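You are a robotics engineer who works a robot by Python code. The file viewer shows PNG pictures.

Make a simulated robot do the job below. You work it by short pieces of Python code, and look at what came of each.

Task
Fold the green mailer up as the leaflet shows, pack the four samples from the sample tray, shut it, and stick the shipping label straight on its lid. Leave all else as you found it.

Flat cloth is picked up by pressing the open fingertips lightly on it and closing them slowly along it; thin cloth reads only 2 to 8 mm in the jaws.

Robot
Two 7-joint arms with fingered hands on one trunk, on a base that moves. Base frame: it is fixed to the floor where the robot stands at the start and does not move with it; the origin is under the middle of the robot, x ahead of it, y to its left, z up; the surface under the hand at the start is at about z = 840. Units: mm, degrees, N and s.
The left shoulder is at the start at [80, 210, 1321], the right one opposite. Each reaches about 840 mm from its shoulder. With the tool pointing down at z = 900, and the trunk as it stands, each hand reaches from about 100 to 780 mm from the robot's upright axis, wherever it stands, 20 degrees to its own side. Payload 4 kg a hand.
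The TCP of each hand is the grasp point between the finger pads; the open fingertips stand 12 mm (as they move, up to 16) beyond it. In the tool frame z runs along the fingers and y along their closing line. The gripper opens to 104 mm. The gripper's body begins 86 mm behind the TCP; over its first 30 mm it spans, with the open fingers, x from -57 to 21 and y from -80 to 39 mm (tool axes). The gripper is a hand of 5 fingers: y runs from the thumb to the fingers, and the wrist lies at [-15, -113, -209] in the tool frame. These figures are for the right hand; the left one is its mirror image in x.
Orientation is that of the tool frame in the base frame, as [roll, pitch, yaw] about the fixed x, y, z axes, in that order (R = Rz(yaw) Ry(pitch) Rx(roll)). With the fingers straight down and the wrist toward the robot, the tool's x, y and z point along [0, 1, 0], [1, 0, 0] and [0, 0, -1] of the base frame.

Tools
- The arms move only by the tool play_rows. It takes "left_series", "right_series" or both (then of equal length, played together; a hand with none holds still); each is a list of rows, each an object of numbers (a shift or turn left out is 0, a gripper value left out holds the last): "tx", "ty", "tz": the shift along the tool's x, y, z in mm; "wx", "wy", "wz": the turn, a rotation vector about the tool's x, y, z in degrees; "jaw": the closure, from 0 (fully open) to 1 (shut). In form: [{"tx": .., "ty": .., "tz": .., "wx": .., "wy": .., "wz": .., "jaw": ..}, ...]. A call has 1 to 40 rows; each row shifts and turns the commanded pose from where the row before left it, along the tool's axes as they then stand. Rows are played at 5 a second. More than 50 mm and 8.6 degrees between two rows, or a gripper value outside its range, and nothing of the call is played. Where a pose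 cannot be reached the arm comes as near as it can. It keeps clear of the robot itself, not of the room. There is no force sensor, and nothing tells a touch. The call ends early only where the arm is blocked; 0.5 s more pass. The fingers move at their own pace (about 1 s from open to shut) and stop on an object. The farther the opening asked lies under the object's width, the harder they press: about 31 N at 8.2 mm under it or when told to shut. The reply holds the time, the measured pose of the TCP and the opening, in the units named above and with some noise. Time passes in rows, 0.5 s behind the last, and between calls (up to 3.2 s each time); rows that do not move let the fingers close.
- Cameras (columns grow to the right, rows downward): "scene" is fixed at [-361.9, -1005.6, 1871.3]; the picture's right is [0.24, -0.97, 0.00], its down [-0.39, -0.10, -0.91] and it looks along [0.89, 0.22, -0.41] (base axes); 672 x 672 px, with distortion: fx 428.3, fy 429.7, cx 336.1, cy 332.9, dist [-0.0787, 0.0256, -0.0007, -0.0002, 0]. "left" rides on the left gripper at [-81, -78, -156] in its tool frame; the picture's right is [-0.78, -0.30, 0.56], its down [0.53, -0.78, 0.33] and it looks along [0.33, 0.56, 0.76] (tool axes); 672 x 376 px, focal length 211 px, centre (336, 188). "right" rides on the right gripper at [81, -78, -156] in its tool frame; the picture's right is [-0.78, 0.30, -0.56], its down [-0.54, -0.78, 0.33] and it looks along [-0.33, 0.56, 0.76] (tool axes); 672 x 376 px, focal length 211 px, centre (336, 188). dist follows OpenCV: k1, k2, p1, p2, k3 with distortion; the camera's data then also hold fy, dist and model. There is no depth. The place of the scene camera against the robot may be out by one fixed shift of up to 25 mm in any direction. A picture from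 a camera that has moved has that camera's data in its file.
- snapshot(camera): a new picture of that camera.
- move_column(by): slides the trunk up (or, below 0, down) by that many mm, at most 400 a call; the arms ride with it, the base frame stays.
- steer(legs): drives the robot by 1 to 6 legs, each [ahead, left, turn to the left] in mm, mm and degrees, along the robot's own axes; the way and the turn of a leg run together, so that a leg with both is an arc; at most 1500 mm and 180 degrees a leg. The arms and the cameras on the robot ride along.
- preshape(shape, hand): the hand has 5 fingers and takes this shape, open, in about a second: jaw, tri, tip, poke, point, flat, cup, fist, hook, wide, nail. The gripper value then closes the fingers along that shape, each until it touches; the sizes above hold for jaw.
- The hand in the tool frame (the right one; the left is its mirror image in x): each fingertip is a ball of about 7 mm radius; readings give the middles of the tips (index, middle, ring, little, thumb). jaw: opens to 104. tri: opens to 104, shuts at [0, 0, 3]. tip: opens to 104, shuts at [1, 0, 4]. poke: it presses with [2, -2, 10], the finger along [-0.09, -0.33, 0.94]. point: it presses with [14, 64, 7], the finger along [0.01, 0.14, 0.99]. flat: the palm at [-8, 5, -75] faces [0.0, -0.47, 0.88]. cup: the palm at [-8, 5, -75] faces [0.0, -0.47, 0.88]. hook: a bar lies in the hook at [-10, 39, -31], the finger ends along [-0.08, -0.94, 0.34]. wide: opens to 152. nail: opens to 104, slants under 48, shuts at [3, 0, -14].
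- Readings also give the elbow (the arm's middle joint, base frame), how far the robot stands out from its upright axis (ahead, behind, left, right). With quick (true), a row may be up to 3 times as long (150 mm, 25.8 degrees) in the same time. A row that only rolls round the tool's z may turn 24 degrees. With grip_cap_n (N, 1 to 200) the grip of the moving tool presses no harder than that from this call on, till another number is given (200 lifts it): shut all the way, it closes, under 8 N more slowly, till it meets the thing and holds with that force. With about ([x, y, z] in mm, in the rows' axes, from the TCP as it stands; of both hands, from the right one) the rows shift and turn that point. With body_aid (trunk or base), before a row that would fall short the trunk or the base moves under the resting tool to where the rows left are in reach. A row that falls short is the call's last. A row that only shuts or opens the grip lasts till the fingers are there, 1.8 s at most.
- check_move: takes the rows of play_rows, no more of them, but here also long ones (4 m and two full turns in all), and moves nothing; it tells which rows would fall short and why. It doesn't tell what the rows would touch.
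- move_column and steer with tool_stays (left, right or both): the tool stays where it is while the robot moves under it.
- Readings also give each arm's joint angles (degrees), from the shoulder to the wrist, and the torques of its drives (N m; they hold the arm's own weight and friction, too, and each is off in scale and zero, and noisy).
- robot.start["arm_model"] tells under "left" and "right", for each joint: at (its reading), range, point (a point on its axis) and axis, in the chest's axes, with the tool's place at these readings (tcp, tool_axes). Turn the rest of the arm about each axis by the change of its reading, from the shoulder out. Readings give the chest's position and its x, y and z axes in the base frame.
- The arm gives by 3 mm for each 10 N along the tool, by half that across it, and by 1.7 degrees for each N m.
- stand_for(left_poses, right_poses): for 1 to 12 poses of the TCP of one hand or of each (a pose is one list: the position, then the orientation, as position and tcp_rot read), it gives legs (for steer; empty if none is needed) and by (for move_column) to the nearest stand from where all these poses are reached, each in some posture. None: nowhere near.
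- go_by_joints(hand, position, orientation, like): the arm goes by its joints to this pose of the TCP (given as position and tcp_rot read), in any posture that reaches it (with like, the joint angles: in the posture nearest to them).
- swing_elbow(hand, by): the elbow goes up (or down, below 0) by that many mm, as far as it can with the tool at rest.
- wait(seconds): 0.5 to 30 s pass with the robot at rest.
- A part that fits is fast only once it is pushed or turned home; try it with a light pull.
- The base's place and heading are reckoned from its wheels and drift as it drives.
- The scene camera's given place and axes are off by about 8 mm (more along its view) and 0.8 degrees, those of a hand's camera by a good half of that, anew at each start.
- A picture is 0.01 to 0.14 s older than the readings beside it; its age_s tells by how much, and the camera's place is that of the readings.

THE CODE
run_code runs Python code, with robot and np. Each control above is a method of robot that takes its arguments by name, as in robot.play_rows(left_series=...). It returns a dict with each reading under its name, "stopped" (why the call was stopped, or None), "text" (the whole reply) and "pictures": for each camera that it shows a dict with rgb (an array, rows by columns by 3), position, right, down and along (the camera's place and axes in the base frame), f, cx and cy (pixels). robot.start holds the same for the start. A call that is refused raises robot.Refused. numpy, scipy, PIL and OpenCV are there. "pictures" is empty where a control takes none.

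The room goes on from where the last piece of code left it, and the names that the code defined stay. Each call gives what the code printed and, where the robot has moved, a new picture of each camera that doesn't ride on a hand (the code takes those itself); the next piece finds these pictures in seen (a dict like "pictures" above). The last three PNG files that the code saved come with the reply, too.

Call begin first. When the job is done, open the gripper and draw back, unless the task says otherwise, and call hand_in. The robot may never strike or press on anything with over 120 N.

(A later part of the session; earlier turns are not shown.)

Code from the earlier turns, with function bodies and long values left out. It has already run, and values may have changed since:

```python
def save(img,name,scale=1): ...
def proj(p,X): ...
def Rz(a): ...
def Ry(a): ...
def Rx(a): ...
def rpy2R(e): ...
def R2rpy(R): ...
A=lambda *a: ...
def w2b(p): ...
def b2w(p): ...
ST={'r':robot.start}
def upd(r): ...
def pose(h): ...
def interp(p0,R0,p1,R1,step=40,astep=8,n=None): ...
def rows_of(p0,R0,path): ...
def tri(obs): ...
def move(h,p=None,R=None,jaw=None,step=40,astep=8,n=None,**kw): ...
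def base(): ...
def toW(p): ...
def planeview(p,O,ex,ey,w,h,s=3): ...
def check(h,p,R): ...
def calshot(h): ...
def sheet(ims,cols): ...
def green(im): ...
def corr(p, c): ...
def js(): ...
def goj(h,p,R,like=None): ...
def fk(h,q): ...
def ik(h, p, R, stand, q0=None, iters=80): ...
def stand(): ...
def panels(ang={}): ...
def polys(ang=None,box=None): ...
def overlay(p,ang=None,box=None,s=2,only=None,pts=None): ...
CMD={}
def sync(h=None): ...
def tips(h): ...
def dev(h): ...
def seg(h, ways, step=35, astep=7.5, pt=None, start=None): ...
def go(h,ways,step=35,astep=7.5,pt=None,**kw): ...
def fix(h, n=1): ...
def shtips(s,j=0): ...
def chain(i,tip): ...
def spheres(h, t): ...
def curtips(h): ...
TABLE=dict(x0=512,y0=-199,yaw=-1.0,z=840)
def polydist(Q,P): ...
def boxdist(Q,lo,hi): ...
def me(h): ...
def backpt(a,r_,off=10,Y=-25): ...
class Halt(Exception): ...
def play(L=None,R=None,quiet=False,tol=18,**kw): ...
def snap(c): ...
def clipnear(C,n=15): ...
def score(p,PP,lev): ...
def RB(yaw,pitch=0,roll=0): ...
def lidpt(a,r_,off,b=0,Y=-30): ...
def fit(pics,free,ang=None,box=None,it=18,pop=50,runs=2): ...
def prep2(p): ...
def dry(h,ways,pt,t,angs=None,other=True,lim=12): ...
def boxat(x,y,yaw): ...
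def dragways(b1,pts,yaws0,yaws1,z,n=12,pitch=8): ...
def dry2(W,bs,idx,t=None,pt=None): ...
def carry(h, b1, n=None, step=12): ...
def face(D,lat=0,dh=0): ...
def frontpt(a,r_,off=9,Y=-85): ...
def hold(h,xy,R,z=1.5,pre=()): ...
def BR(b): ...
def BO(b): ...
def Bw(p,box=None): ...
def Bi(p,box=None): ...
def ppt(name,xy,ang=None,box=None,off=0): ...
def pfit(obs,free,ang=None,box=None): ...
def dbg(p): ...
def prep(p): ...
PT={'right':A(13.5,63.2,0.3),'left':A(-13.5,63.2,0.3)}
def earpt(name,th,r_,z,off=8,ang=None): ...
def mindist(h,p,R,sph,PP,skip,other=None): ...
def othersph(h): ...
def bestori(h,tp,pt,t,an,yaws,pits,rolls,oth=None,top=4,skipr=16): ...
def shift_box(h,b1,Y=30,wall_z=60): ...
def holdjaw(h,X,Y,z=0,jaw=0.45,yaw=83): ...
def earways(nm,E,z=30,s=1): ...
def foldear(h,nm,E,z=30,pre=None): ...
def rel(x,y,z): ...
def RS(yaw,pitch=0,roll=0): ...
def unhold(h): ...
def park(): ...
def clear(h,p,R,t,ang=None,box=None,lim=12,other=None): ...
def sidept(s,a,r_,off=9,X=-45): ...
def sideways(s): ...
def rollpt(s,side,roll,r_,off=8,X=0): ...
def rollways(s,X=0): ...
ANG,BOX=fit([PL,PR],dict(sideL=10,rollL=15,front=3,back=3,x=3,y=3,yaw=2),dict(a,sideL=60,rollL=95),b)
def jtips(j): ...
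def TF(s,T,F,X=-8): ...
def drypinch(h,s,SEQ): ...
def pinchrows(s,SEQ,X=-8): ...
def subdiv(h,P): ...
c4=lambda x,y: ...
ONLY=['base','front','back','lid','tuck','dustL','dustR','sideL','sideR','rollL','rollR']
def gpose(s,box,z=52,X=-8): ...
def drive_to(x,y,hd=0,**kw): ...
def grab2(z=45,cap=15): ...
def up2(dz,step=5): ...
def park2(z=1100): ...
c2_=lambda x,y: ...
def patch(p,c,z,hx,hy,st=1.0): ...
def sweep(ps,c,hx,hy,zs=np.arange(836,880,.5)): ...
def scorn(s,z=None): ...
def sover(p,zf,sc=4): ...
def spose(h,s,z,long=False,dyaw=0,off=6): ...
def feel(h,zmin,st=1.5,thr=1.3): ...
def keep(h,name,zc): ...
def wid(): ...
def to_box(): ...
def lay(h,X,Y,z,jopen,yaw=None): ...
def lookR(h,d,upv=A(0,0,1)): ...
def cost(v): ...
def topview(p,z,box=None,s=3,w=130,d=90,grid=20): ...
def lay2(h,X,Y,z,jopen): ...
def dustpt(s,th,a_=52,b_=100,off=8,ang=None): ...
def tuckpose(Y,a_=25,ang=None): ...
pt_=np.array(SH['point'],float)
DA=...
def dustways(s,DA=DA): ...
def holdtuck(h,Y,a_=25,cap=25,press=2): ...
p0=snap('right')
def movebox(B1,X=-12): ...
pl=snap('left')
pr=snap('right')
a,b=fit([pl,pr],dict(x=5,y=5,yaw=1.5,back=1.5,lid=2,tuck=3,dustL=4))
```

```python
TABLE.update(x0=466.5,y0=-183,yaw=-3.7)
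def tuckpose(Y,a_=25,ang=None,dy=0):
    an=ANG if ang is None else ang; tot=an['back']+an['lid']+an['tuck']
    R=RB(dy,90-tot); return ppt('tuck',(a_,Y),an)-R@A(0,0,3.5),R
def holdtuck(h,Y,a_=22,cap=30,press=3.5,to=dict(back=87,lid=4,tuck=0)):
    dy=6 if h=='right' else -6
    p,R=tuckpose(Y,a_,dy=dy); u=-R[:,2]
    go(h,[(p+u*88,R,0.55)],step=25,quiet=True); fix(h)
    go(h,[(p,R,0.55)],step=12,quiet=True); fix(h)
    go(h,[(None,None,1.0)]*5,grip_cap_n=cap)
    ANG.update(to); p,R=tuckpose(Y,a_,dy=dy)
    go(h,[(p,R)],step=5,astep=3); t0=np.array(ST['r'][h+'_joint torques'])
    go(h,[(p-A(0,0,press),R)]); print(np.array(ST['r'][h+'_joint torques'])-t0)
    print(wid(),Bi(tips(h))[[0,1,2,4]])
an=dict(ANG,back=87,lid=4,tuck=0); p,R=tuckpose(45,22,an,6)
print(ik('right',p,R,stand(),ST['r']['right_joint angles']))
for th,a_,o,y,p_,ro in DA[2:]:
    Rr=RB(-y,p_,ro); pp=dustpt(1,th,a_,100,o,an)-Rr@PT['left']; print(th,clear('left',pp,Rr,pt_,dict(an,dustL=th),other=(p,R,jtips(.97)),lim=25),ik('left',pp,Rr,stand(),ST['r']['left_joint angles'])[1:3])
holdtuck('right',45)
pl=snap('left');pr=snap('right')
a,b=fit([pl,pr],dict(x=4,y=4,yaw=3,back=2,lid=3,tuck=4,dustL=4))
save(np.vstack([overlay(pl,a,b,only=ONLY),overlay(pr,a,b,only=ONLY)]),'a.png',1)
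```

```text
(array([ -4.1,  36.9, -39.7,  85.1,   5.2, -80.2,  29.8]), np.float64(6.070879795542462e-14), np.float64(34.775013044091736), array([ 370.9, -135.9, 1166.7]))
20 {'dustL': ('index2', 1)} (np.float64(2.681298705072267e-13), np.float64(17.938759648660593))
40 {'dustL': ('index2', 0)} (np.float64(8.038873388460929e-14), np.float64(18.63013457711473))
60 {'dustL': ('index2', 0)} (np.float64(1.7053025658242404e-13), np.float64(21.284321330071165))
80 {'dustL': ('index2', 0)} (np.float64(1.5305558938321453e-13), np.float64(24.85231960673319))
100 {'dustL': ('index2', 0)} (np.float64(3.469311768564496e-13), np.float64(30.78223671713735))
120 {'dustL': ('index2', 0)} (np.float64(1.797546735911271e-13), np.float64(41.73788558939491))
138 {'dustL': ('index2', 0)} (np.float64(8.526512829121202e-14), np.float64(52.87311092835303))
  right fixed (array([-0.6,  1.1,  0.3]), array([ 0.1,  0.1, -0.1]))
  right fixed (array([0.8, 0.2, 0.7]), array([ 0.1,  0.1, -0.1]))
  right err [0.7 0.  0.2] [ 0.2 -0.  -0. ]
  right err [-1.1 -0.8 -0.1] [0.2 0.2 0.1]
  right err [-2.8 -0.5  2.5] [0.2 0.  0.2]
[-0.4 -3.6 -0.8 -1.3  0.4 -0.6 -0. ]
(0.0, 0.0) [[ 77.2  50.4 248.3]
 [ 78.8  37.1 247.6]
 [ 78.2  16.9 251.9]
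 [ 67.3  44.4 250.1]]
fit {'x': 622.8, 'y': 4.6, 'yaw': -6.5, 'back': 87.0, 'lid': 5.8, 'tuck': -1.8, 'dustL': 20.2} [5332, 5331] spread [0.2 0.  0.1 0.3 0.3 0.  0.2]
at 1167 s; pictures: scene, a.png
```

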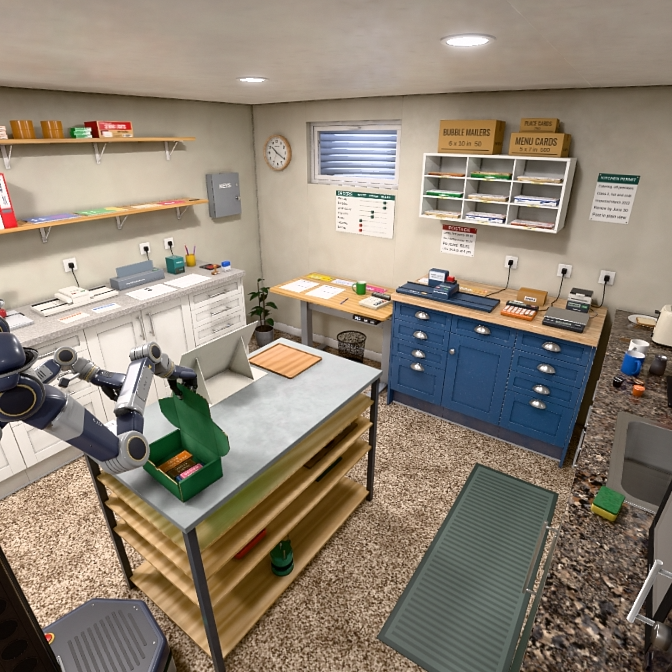

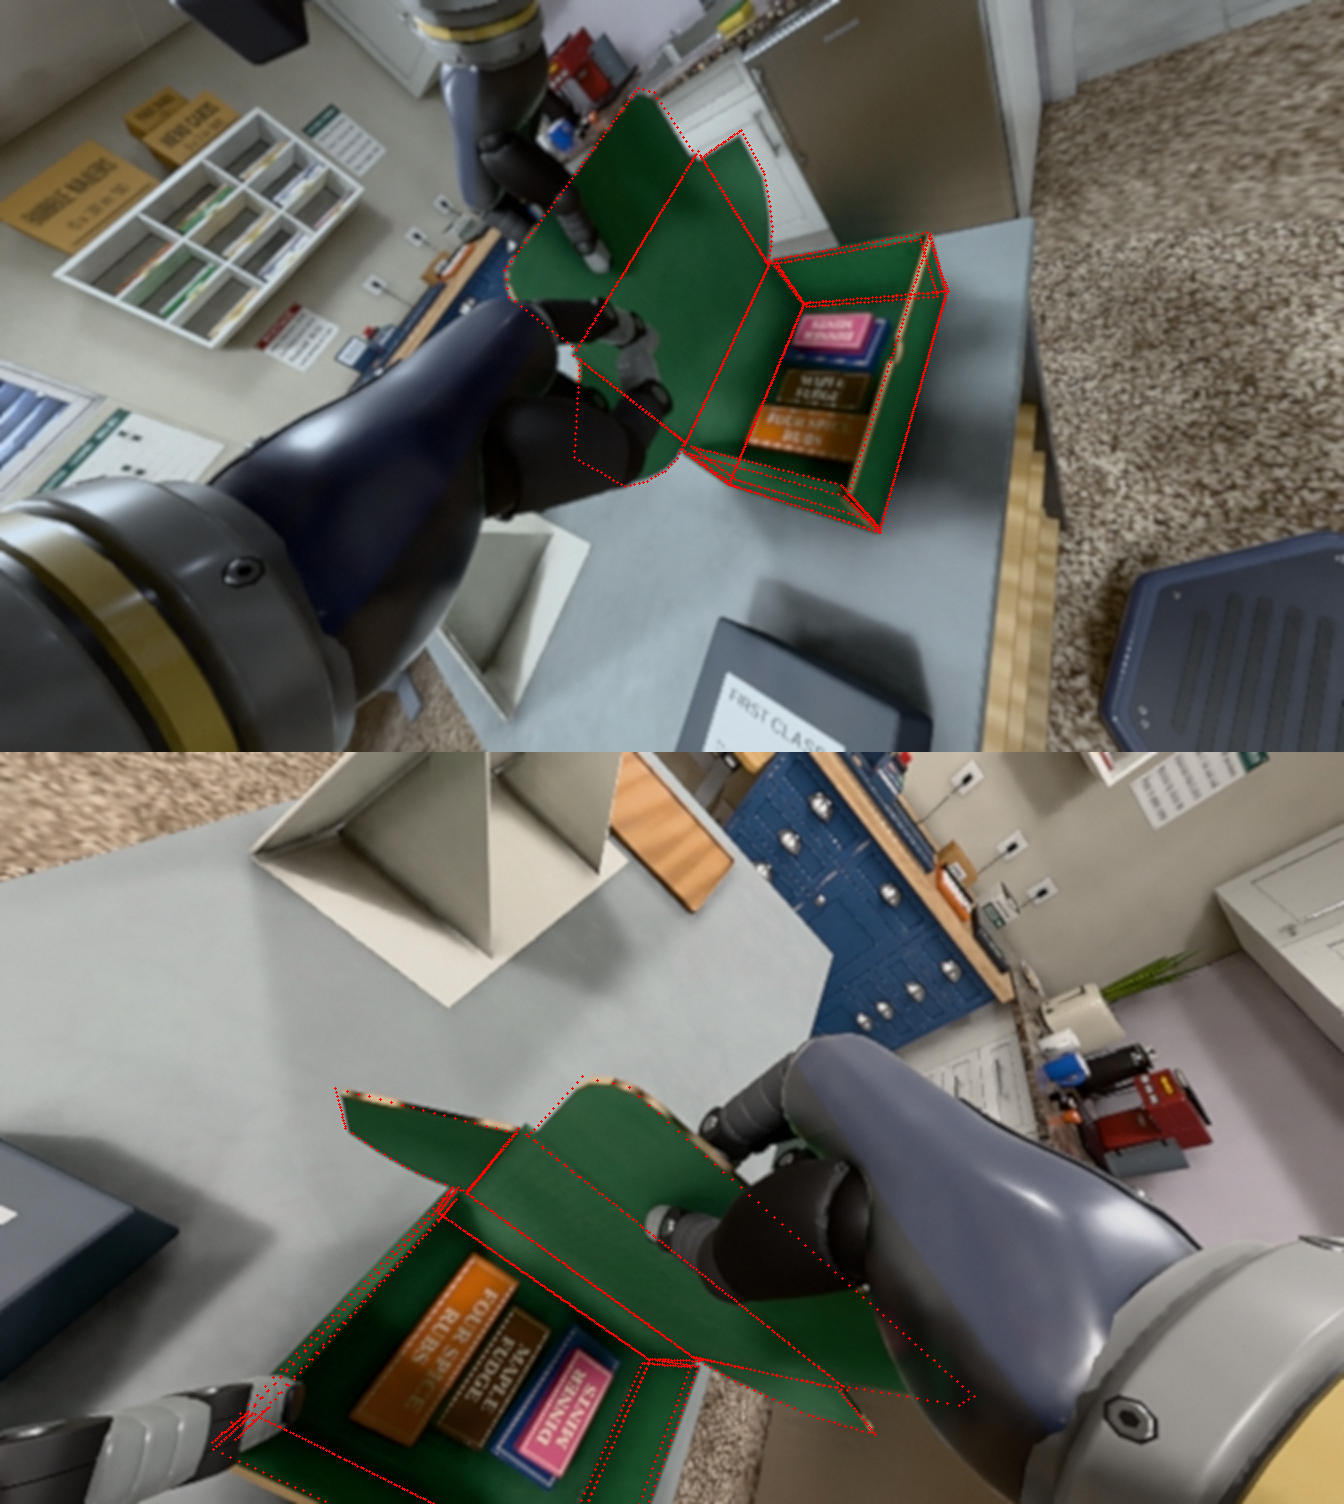

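```python
ANG.update(a);BOX.update(b)
W=dustways(1); W0=(dustpt(1,20,58,100,22),W[2][1])
go('left',[(Bw([20,215,215]),RB(-70,-25,-12)),(Bw([85,215,185]),W0[1]),W0],pt=PT['left'],step=18); fix('left')
go('left',W[2:5],pt=PT['left'],step=8,astep=5); print(dev('right')); p0=snap('right')
go('left',W[5:7],pt=PT['left'],step=8,astep=5); print(dev('right'))
pl=snap('left');pr=snap('right')
a,b=fit([pl,pr],dict(x=4,y=4,yaw=3,back=2,lid=3,tuck=4,dustL=8),dict(ANG,dustL=97))
save(np.vstack([overlay(p0,dict(ANG,dustL=60),only=ONLY),overlay(pl,a,b,only=ONLY),overlay(pr,a,b,only=ONLY)]),'a.png',0.75)
```

```text
Traceback (most recent call last):
  File "code148", line 3, in <module>
    go('left',[(Bw([20,215,215]),RB(-70,-25,-12)),(Bw([85,215,185]),W0[1]),W0],pt=PT['left'],step=18); fix('left')
    ~~^^^^^^^^^^^^^^^^^^^^^^^^^^^^^^^^^^^^^^^^^^^^^^^^^^^^^^^^^^^^^^^^^^^^^^^^^^^^^^^^^^^^^^^^^^^^^^^
  File "code18", line 35, in go
    return play(**{h[0].upper():seg(h,ways,step,astep,pt)},**kw)
  File "code23", line 12, in play
    if 'every row is in reach' not in c['text'] or 'short' in c['text']: raise Halt(c['text'][:700])
                                                                         ^^^^^^^^^^^^^^^^^^^^^^^^^^^
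Halt: left hand would fall short: row 11 (row 11: joint 4 at its end (1 is at the shoulder); short by 6.0 mm and 1.0 degrees; another posture of the arm reaches the last pose; with body_aid the robot looks for a place from which the rows are in reach)
left fingertips at the last pose, as now bent (base frame): [[734.0, -97.0, 1020.0], [794.0, -26.0, 1021.0], [810.0, -28.0, 1020.0], [823.0, -30.0, 1021.0], [749.0, -58.0, 1025.0]]
at 1167 s; pictures: scene
```

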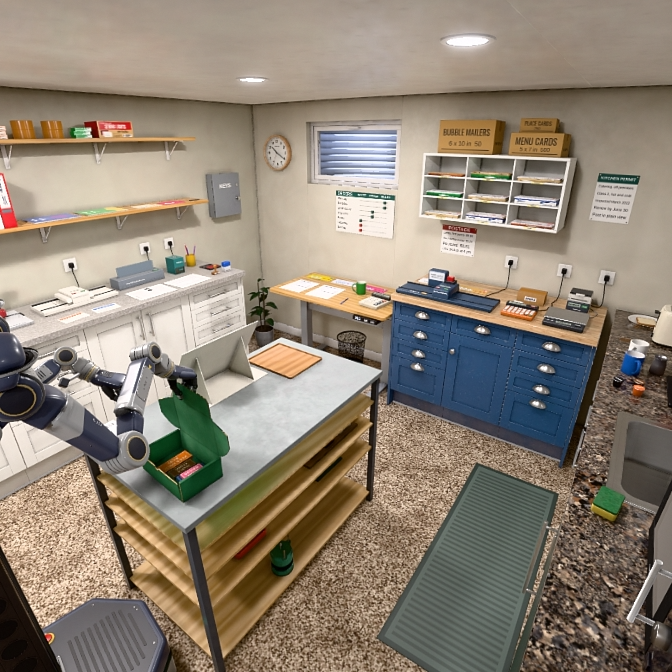

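```python
DA[2]=(20,57,8.5,72,-30,-14); DA[3]=(40,56,8,73,-36,-14)
W=dustways(1); W0=(dustpt(1,20,58,100,20),W[2][1])
ap=[(Bw([20,205,210]),RB(-66,-25,-10)),(Bw([72,200,182]),RB(-68,-28,-12)),W0]
dry('left',ap+W[2:4],PT['left'],pt_,lim=30)
go('left',ap,pt=PT['left'],step=18); fix('left')
go('left',W[2:5],pt=PT['left'],step=8,astep=5); print(dev('right')); p0=snap('right')
go('left',W[5:7],pt=PT['left'],step=8,astep=5); print(dev('right'))
pl=snap('left');pr=snap('right')
a,b=fit([pl,pr],dict(x=4,y=4,yaw=3,back=2,lid=3,tuck=4,dustL=8),dict(ANG,dustL=97))
save(np.vstack([overlay(p0,dict(ANG,dustL=60),only=ONLY),overlay(pl,a,b,only=ONLY),overlay(pr,a,b,only=ONLY)]),'a.png',0.75)
```

```text
0  {} ik 0 18 elb [ 364.  383. 1129.]
1  {'dustL': ('index2', 23)} ik 0 25 elb [ 424.  410. 1157.]
2  {'dustL': ('index2', 12)} ik 0 24 elb [ 451.  399. 1166.]
3  {'dustL': ('index2', 1)} ik 0 24 elb [ 438.  400. 1160.]
4  {'dustL': ('index1', -7)} ik 0 22 elb [ 428.  391. 1152.]
  left err [ 4.1  3.8 -0.9] [0.  0.2 0.2]
  left fixed (array([ 0.4, -1.8, -0.5]), array([ 0.2, -0.2, -0.3]))
  left err [-0.9 -1.2 -0.8] [-0.2  0.   0.1]
(array([-0.3, -2.1,  2.5]), array([0.2, 0.1, 0.2]))
  left err [-1.5 -1.9 -1.1] [ 0.  -0.1  0. ]
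(array([-0.4, -2.7,  2.5]), array([0.2, 0.1, 0.2]))
fit {'x': 622.8, 'y': 5.2, 'yaw': -6.8, 'back': 85.0, 'lid': 8.1, 'tuck': -2.1, 'dustL': 106.3} [6219, 6198] spread [0.  0.1 0.1 0.1 0.2 0.  2.7]
at 1175 s; pictures: scene, a.png
```

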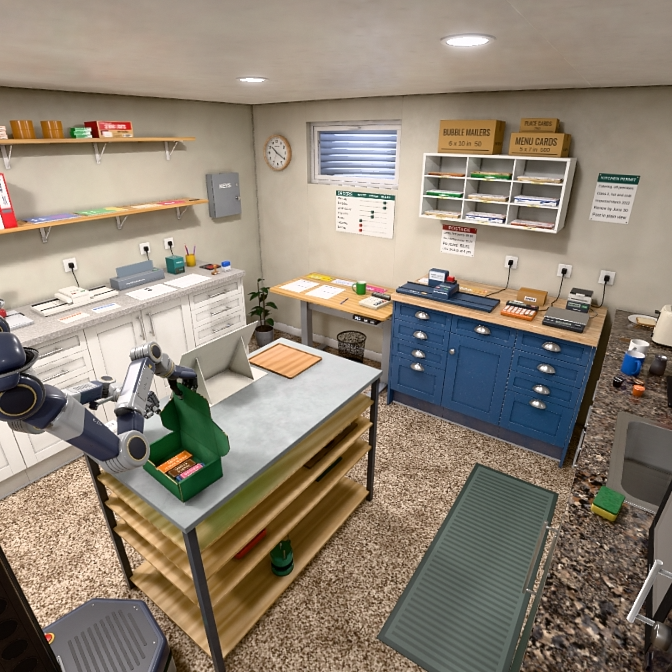

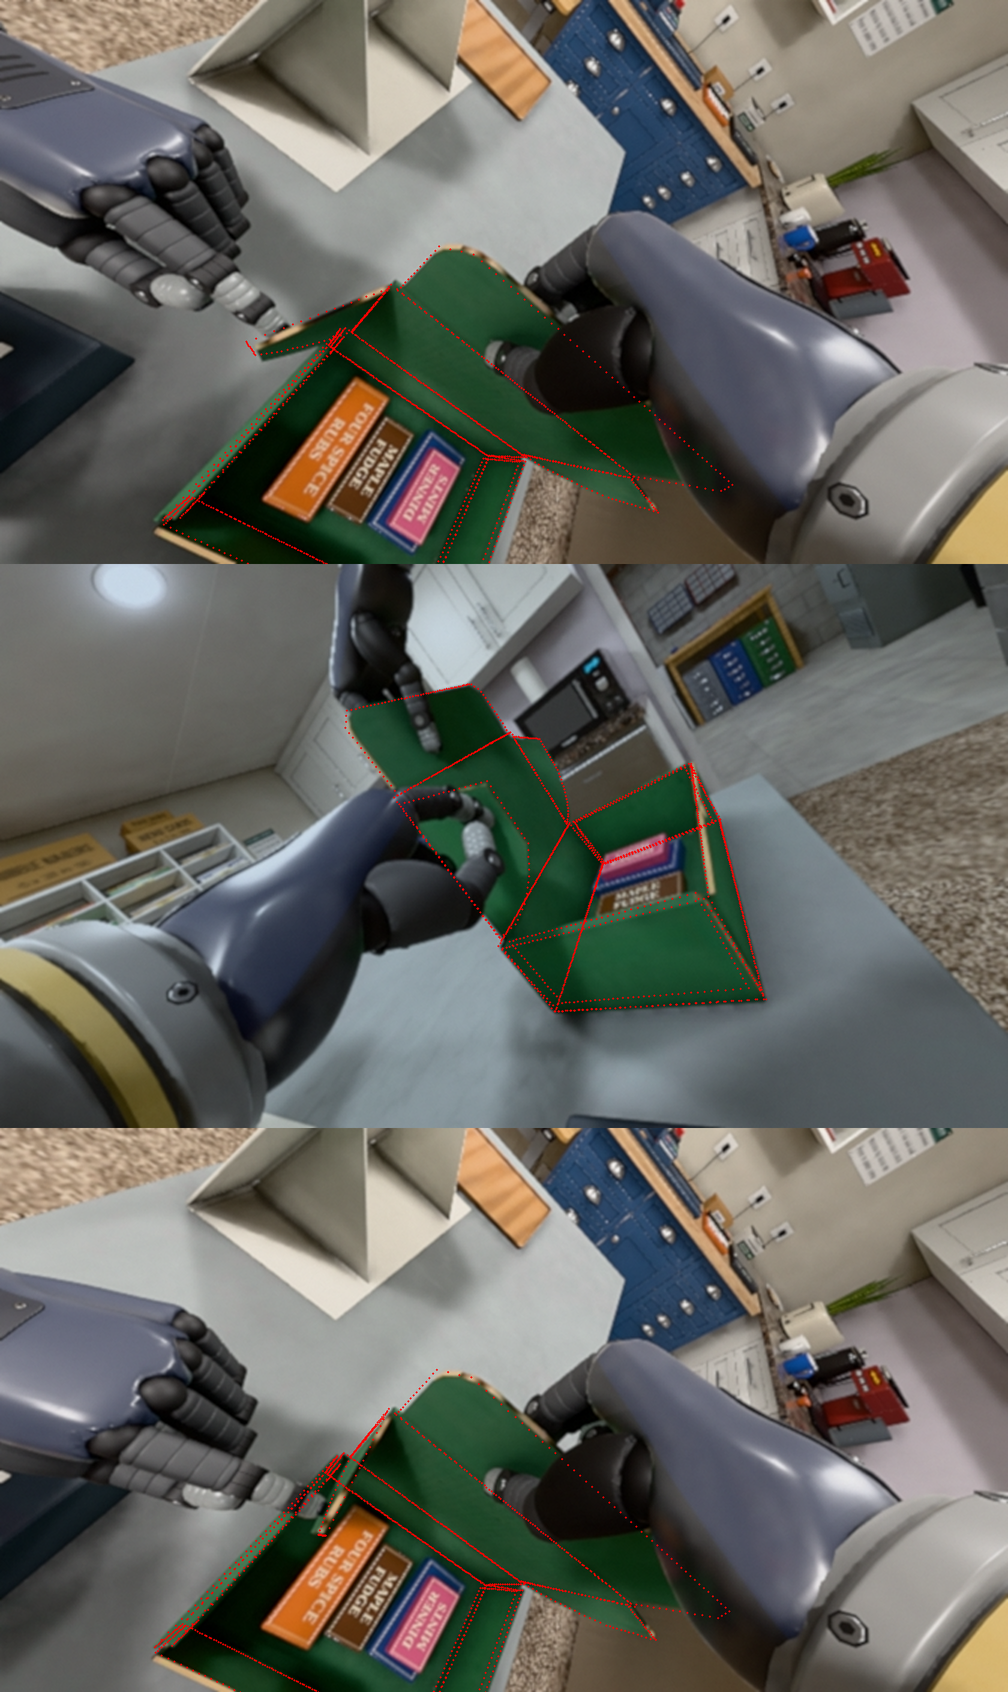

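```python
ANG.update(a);BOX.update(b)
def dw(s,th,a_=52,o=8):
    T=[x[0] for x in DA[1:]]; y,p_,ro=[np.interp(th,T,[x[i] for x in DA[1:]]) for i in (3,4,5)]
    return (dustpt(s,th,a_,100,o),RB(-s*y,p_,s*ro))
def overbend(h,th,frm=None):
    s=1 if h=='left' else -1; n='dustL' if s>0 else 'dustR'
    go(h,[dw(s,t) for t in np.linspace(frm or 100,th,4)],pt=PT[h],step=7,astep=5)
    P=[snap('left'),snap('right')]; fit(P,{n:6,'x':1.5,'y':1.5,'yaw':1,'lid':1.5,'back':1.5},dict(ANG,**{n:th+4}),runs=1)
    go(h,[dw(s,t) for t in (th-15,100,85,70)],pt=PT[h],step=9,astep=5,quiet=True)
    P=[snap('left'),snap('right')]; a,b=fit(P,{n:6,'x':1.5,'y':1.5,'yaw':1,'lid':1.5,'back':1.5},dict(ANG,**{n:90}))
    return P,a,b
P,a,b=overbend('left',131)
save(np.vstack([overlay(P[0],a,b,only=ONLY),overlay(P[1],a,b,only=ONLY)]),'a.png',1)
```

```text
left err [-3.7 -0.6  1.9] [-0.2  0.1 -0.4]
fit {'dustL': 133.8, 'x': 623.1, 'y': 5.1, 'yaw': -6.9, 'lid': 8.5, 'back': 84.8} [7091] spread [0. 0. 0. 0. 0. 0.]
fit {'dustL': 91.4, 'x': 621.3, 'y': 4.4, 'yaw': -6.9, 'lid': 8.5, 'back': 84.4} [5717, 5716] spread [0.  0.2 0.  0.  0.1 0.1]
at 1179 s; pictures: scene, a.png
```

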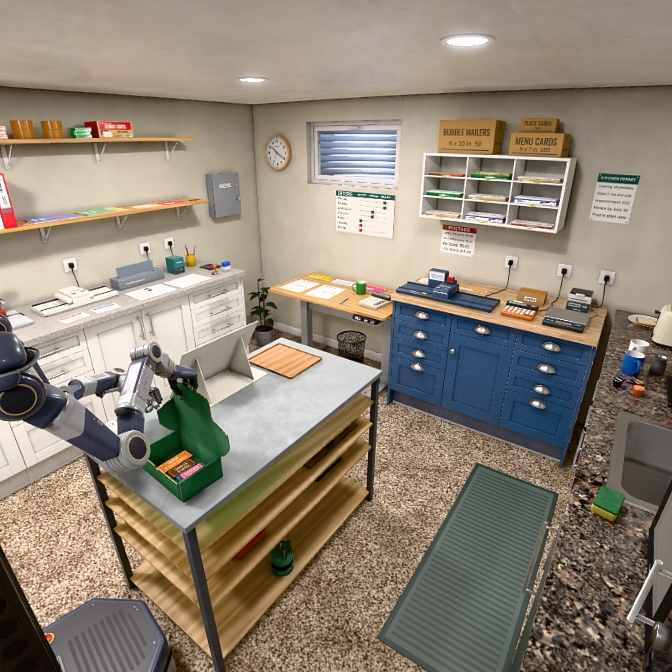

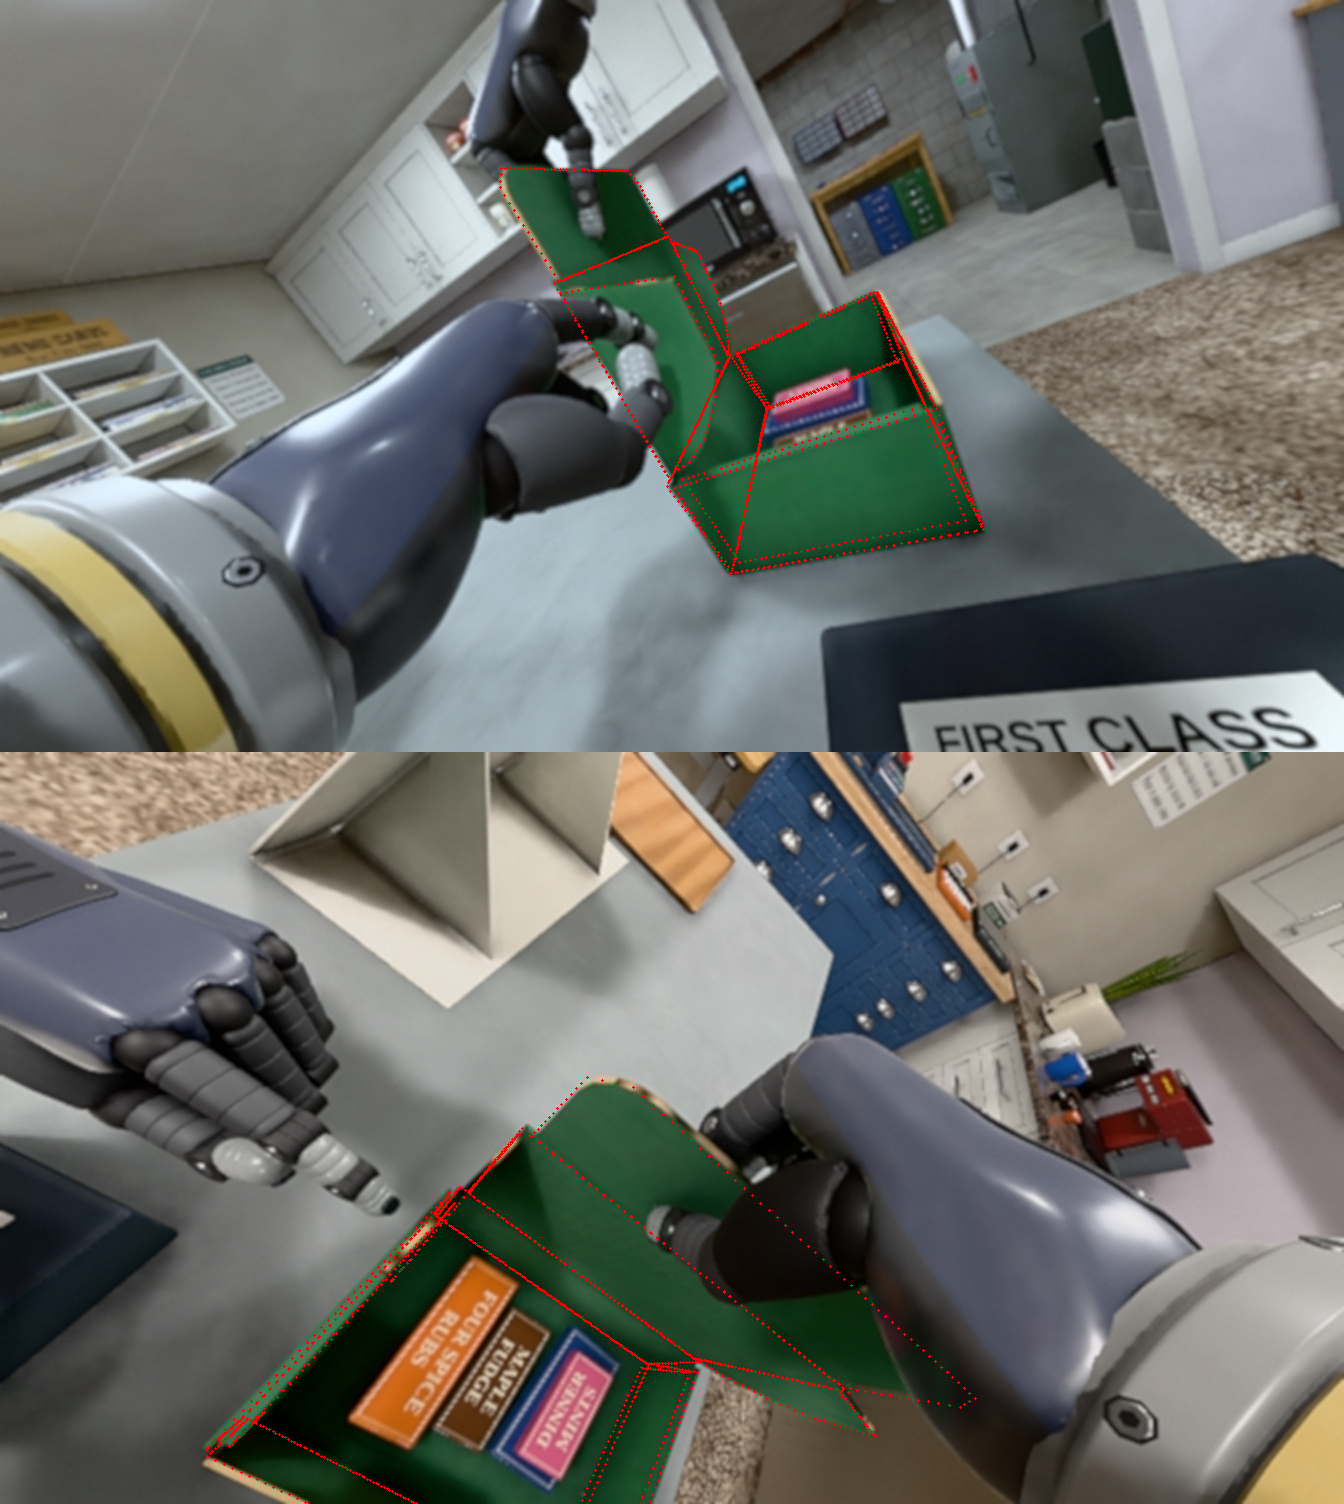

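```python
ANG.update(a);BOX.update(b)
P,a,b=overbend('left',135,85); ANG.update(a);BOX.update(b)
def untuck(h):
    s=1 if h=='left' else -1
    go(h,[(CMD[h][0]+A(0,0,3.5),None)],quiet=True); go(h,[(None,None,0.5)]*3,quiet=True)
    go(h,[(CMD[h][0]-CMD[h][1][:,2]*88,None),(Bw([-40,s*90,320]),RB(-s*20))],step=20)
go('left',[(Bw([-20,190,230]),RB(-55,-20))],pt=PT['left'],step=20)
untuck('right')
play(R=seg('right',[(Bw([-80,-190,250]),RB(40,-15))]))
play(L=seg('left',[(Bw([-80,150,330]),RB(-20,0))]))
upd(robot.preshape(shape='point',hand='right')); upd(robot.preshape(shape='jaw',hand='left'))
face(455,-90,10)
play(R=seg('right',[(Bw([-60,-170,230]),RB(50,-15))]),L=seg('left',[(Bw([-40,60,330]),RB(-5,0),0.5)]))
pl=snap('left');pr=snap('right')
a,b=fit([pl,pr],dict(x=5,y=5,yaw=2,back=2,lid=3,tuck=3,dustL=4,dustR=4),dict(ANG,lid=4)); ANG.update(a);BOX.update(b)
save(np.vstack([overlay(pl,only=ONLY),overlay(pr,only=ONLY)]),'a.png',1); print(stand())
```

```text
left err [-2.5  0.1 -0.8] [ 0.  -0.1 -0.1]
fit {'dustL': 136.3, 'x': 623.1, 'y': 6.1, 'yaw': -6.9, 'lid': 9.5, 'back': 83.9} [7059] spread [0. 0. 0. 0. 0. 0.]
fit {'dustL': 92.9, 'x': 621.7, 'y': 5.3, 'yaw': -6.8, 'lid': 8.5, 'back': 84.4} [5742, 5712] spread [4.  0.2 0.2 0.2 0.4 0.3]
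  left err [ 0.5 -3.2 -0.2] [-0.2 -0.3 -0. ]
  right err [-0.2  0.   0.3] [-0.   0.2 -0. ]
  right err [-0.2 -0.8  1.7] [ 0.3 -0.1  0.1]
  left err [-3.1 -2.  -1.5] [-0.1 -0.4 -0.1]
base [159.2 -28.4   3.4] None
  left err [-1.5  6.2  1.1] [-0.2 -0.1 -0. ]
  right err [-1.4  1.9  0. ] [-0.1  0.1  0.1]
fit {'x': 623.3, 'y': 4.9, 'yaw': -6.3, 'back': 87.1, 'lid': 4.3, 'tuck': 3.3, 'dustL': 99.6, 'dustR': 5.7} [5357, 5334] spread [1.  0.1 0.3 0.8 0.3 2.3 1.1 1.8]
[ 159.1  -28.4    3.4 1415. ]
at 1202 s; pictures: scene, a.png
```

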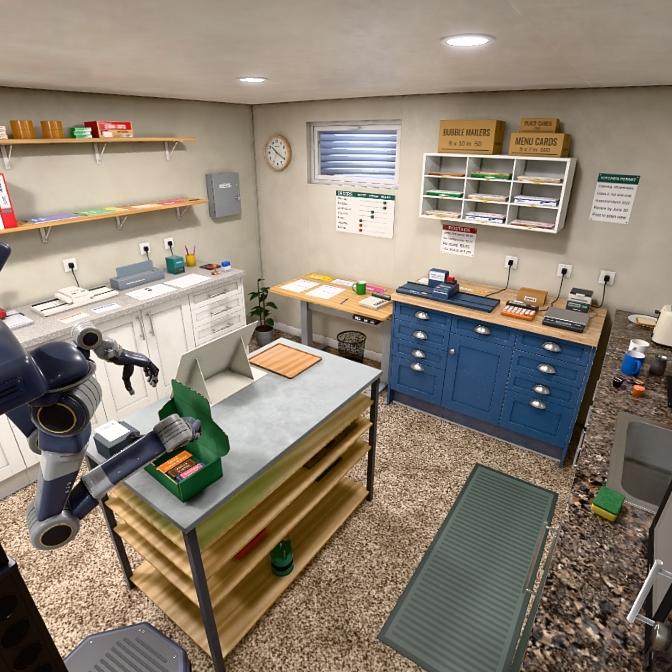

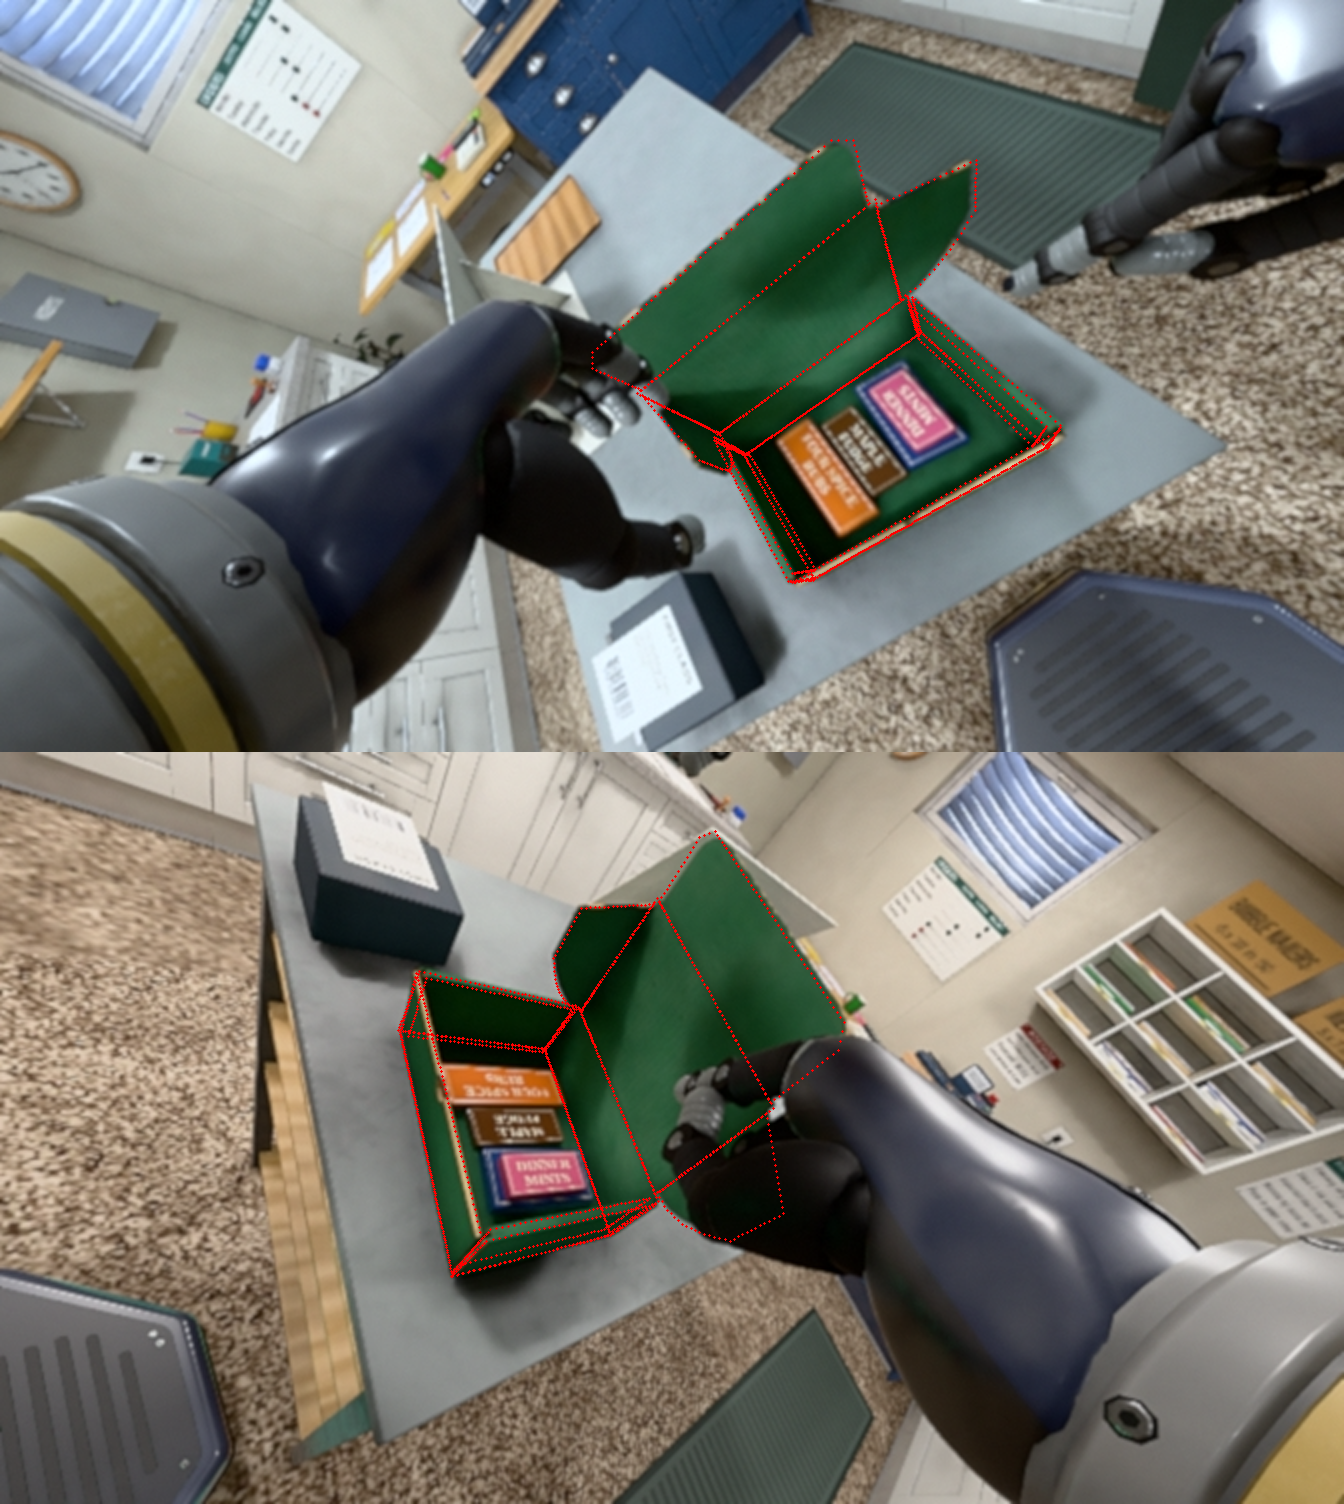

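```python
ANG.update(dustL=96,dustR=2,tuck=1)
holdtuck('left',-45,press=4)
pl=snap('left');pr=snap('right')
a,b=fit([pl,pr],dict(x=4,y=4,yaw=3,back=2,lid=3,tuck=4,dustR=4)); ANG.update(a);BOX.update(b)
save(np.vstack([overlay(pl,a,b,only=ONLY),overlay(pr,a,b,only=ONLY)]),'a.png',1)
DA[0]=(0,58,21,72,-28,-15); DA[1]=(0,58,11,72,-28,-15)
W=dustways(-1); ap=[(Bw([30,-205,210]),RB(66,-25,10)),(Bw([92,-200,182]),RB(68,-28,13)),W[0]]
dry('right',ap+W[1:],PT['right'],pt_,[{},{},{}]+[{'dustR':x[0]} for x in DA[1:]],lim=20)
```

```text
left fixed (array([-0.3,  0.8, -0.5]), array([-0.1,  0.1, -0.3]))
  left fixed (array([-1. ,  0.6, -1.1]), array([-0.1,  0.2,  0.2]))
  left err [-1.   0.6 -1.3] [-0.3  0.1  0.1]
  left err [ 0.8 -0.6 -1.2] [ 0.1 -0.3  0. ]
  left err [ 0.9 -0.6  2.4] [-0.2 -0.8  0. ]
[-0.1 -2.9 -0.2 -2.9  0.3 -0.7 -0.1]
(0.0, 0.0) [[ 82.1 -52.2 247.7]
 [ 83.3 -35.6 248.1]
 [ 82.2 -18.7 250.4]
 [ 71.  -45.3 248.6]]
fit {'x': 619.7, 'y': 4.6, 'yaw': -6.5, 'back': 86.1, 'lid': 5.3, 'tuck': -1.9, 'dustR': -2.5} [5631, 5628] spread [0.5 0.1 0.  0.4 0.7 1.  1.6]
0 {} {} ik 0 19 elb [ 290. -313. 1127.]
1 {} {'dustR': ('index2', 14)} ik 0 26 elb [ 358. -353. 1161.]
2 {} {'dustR': ('index2', 10)} ik 0 25 elb [ 392. -345. 1175.]
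3 {'dustR': 0} {'dustR': ('index2', 3)} ik 0 25 elb [ 380. -347. 1169.]
4 {'dustR': 20} {'dustR': ('index2', 1)} ik 0 25 elb [ 353. -344. 1155.]
5 {'dustR': 40} {'dustR': ('index2', 0)} ik 0 22 elb [ 344. -332. 1147.]
6 {'dustR': 60} {'dustR': ('index2', 0)} ik 0 21 elb [ 338. -318. 1140.]
7 {'dustR': 80} {'dustR': ('index2', 0)} ik 0 25 elb [ 302. -289. 1124.]
8 {'dustR': 100} {'dustR': ('index2', 0)} ik 0 31 elb [ 269. -251. 1115.]
9 {'dustR': 120} {'dustR': ('index2', 0)} ik 0 40 elb [ 237. -229. 1114.]
10 {'dustR': 138} {'dustR': ('index2', 0)} ik 0 50 elb [ 216. -225. 1116.]
at 1212 s; pictures: scene, a.png
```

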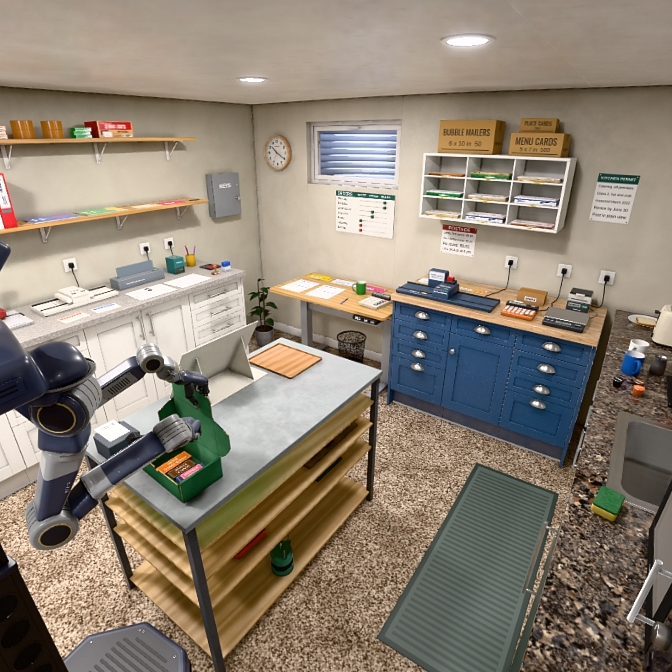

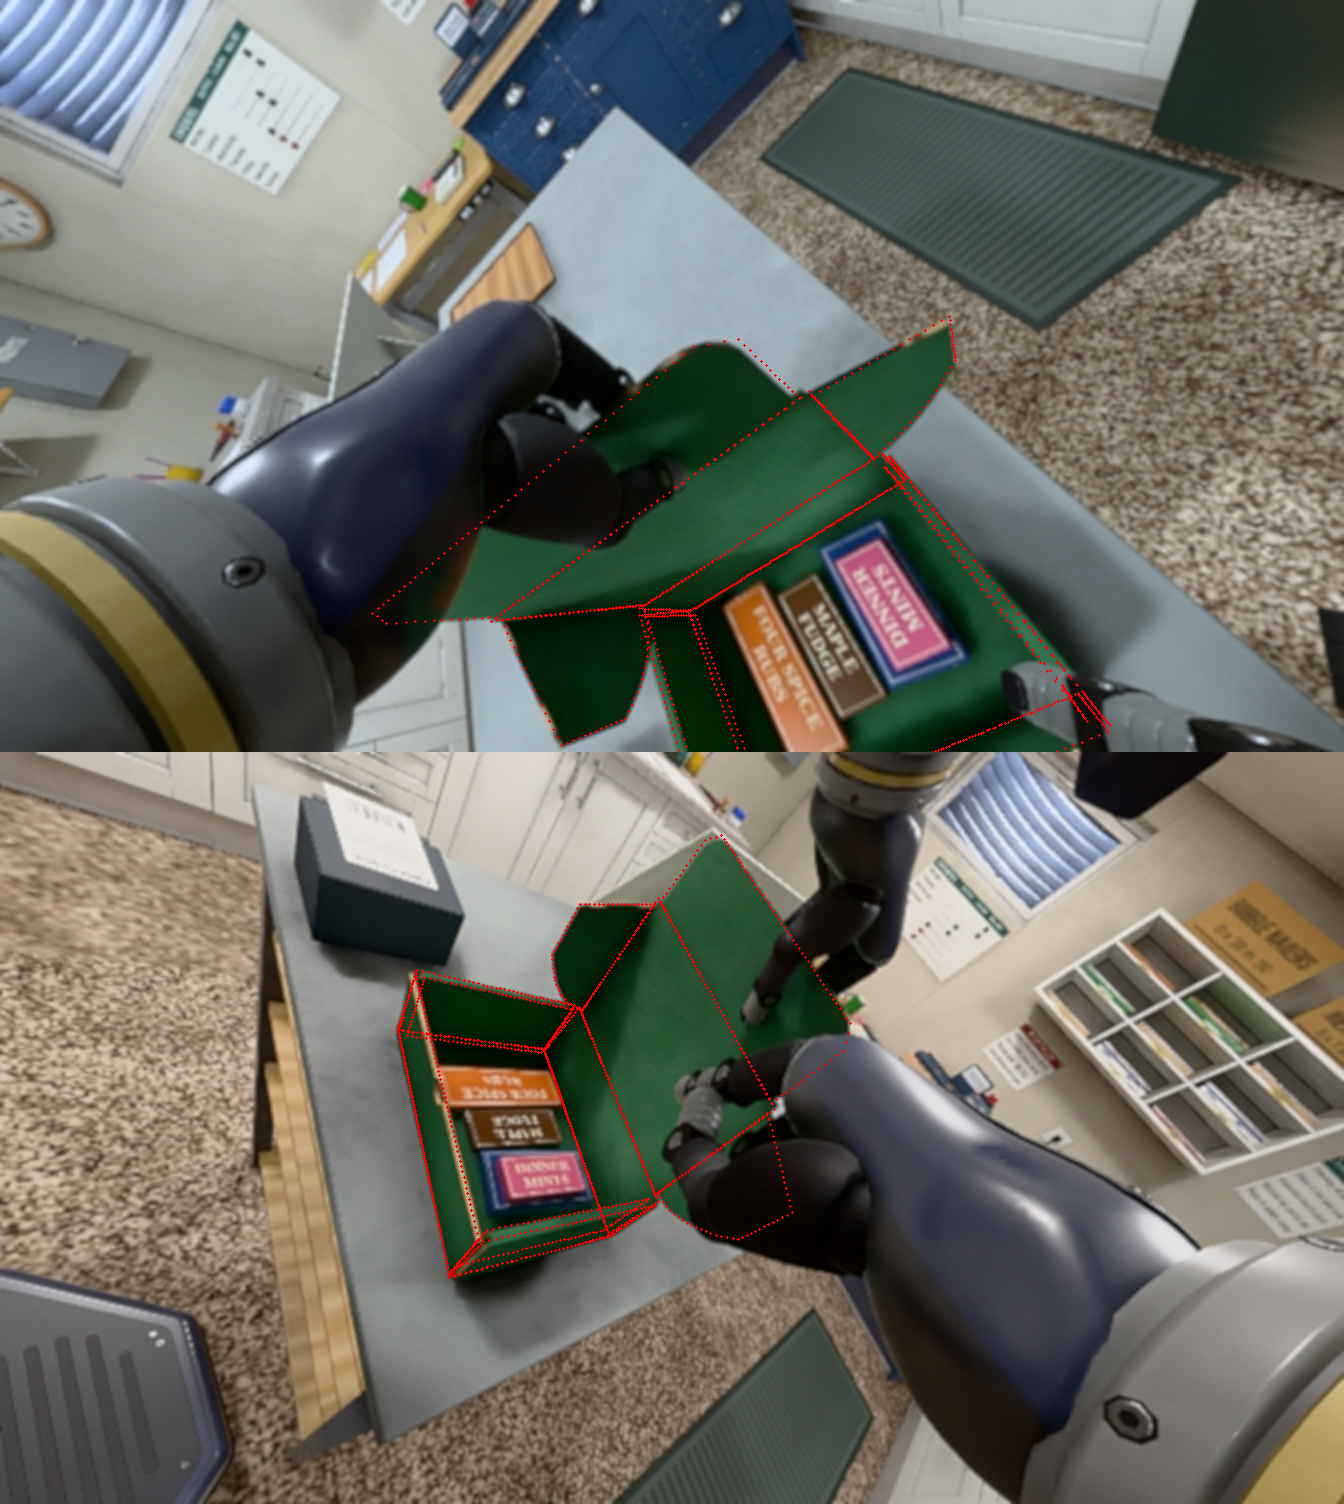

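```python
go('right',ap,pt=PT['right'],step=18); fix('right')
go('right',W[1:5],pt=PT['right'],step=8,astep=5); print(dev('left')); p0=snap('left')
go('right',W[5:7],pt=PT['right'],step=8,astep=5); print(dev('left'))
pl=snap('left');pr=snap('right')
a,b=fit([pl,pr],dict(x=4,y=4,yaw=3,back=2,lid=3,tuck=4,dustR=8),dict(ANG,dustR=100))
save(np.vstack([overlay(p0,dict(ANG,dustR=60),only=ONLY),overlay(pl,a,b,only=ONLY),overlay(pr,a,b,only=ONLY)]),'a.png',0.75)
```

```text
right err [-1.   3.3  2.1] [-0.2 -0.3  0.1]
  right fixed (array([ 0.5,  0.9, -1.2]), array([ 0.3,  0.1, -0. ]))
  right err [ 0.4 -0.8 -0.7] [ 0.3  0.3 -0.3]
(array([ 1. , -0.7,  3. ]), array([-0.1, -0.8,  0.1]))
  right err [ 0.  -0.9 -0.3] [ 0.3 -0.  -0.3]
(array([ 1.2, -0.4,  3. ]), array([-0.1, -0.7,  0.2]))
fit {'x': 619.5, 'y': 3.8, 'yaw': -6.3, 'back': 84.2, 'lid': 8.2, 'tuck': -3.2, 'dustR': 94.0} [7090, 7077] spread [0.  0.1 0.1 1.3 1.9 1.1 1.4]
at 1220 s; pictures: scene, a.png
```

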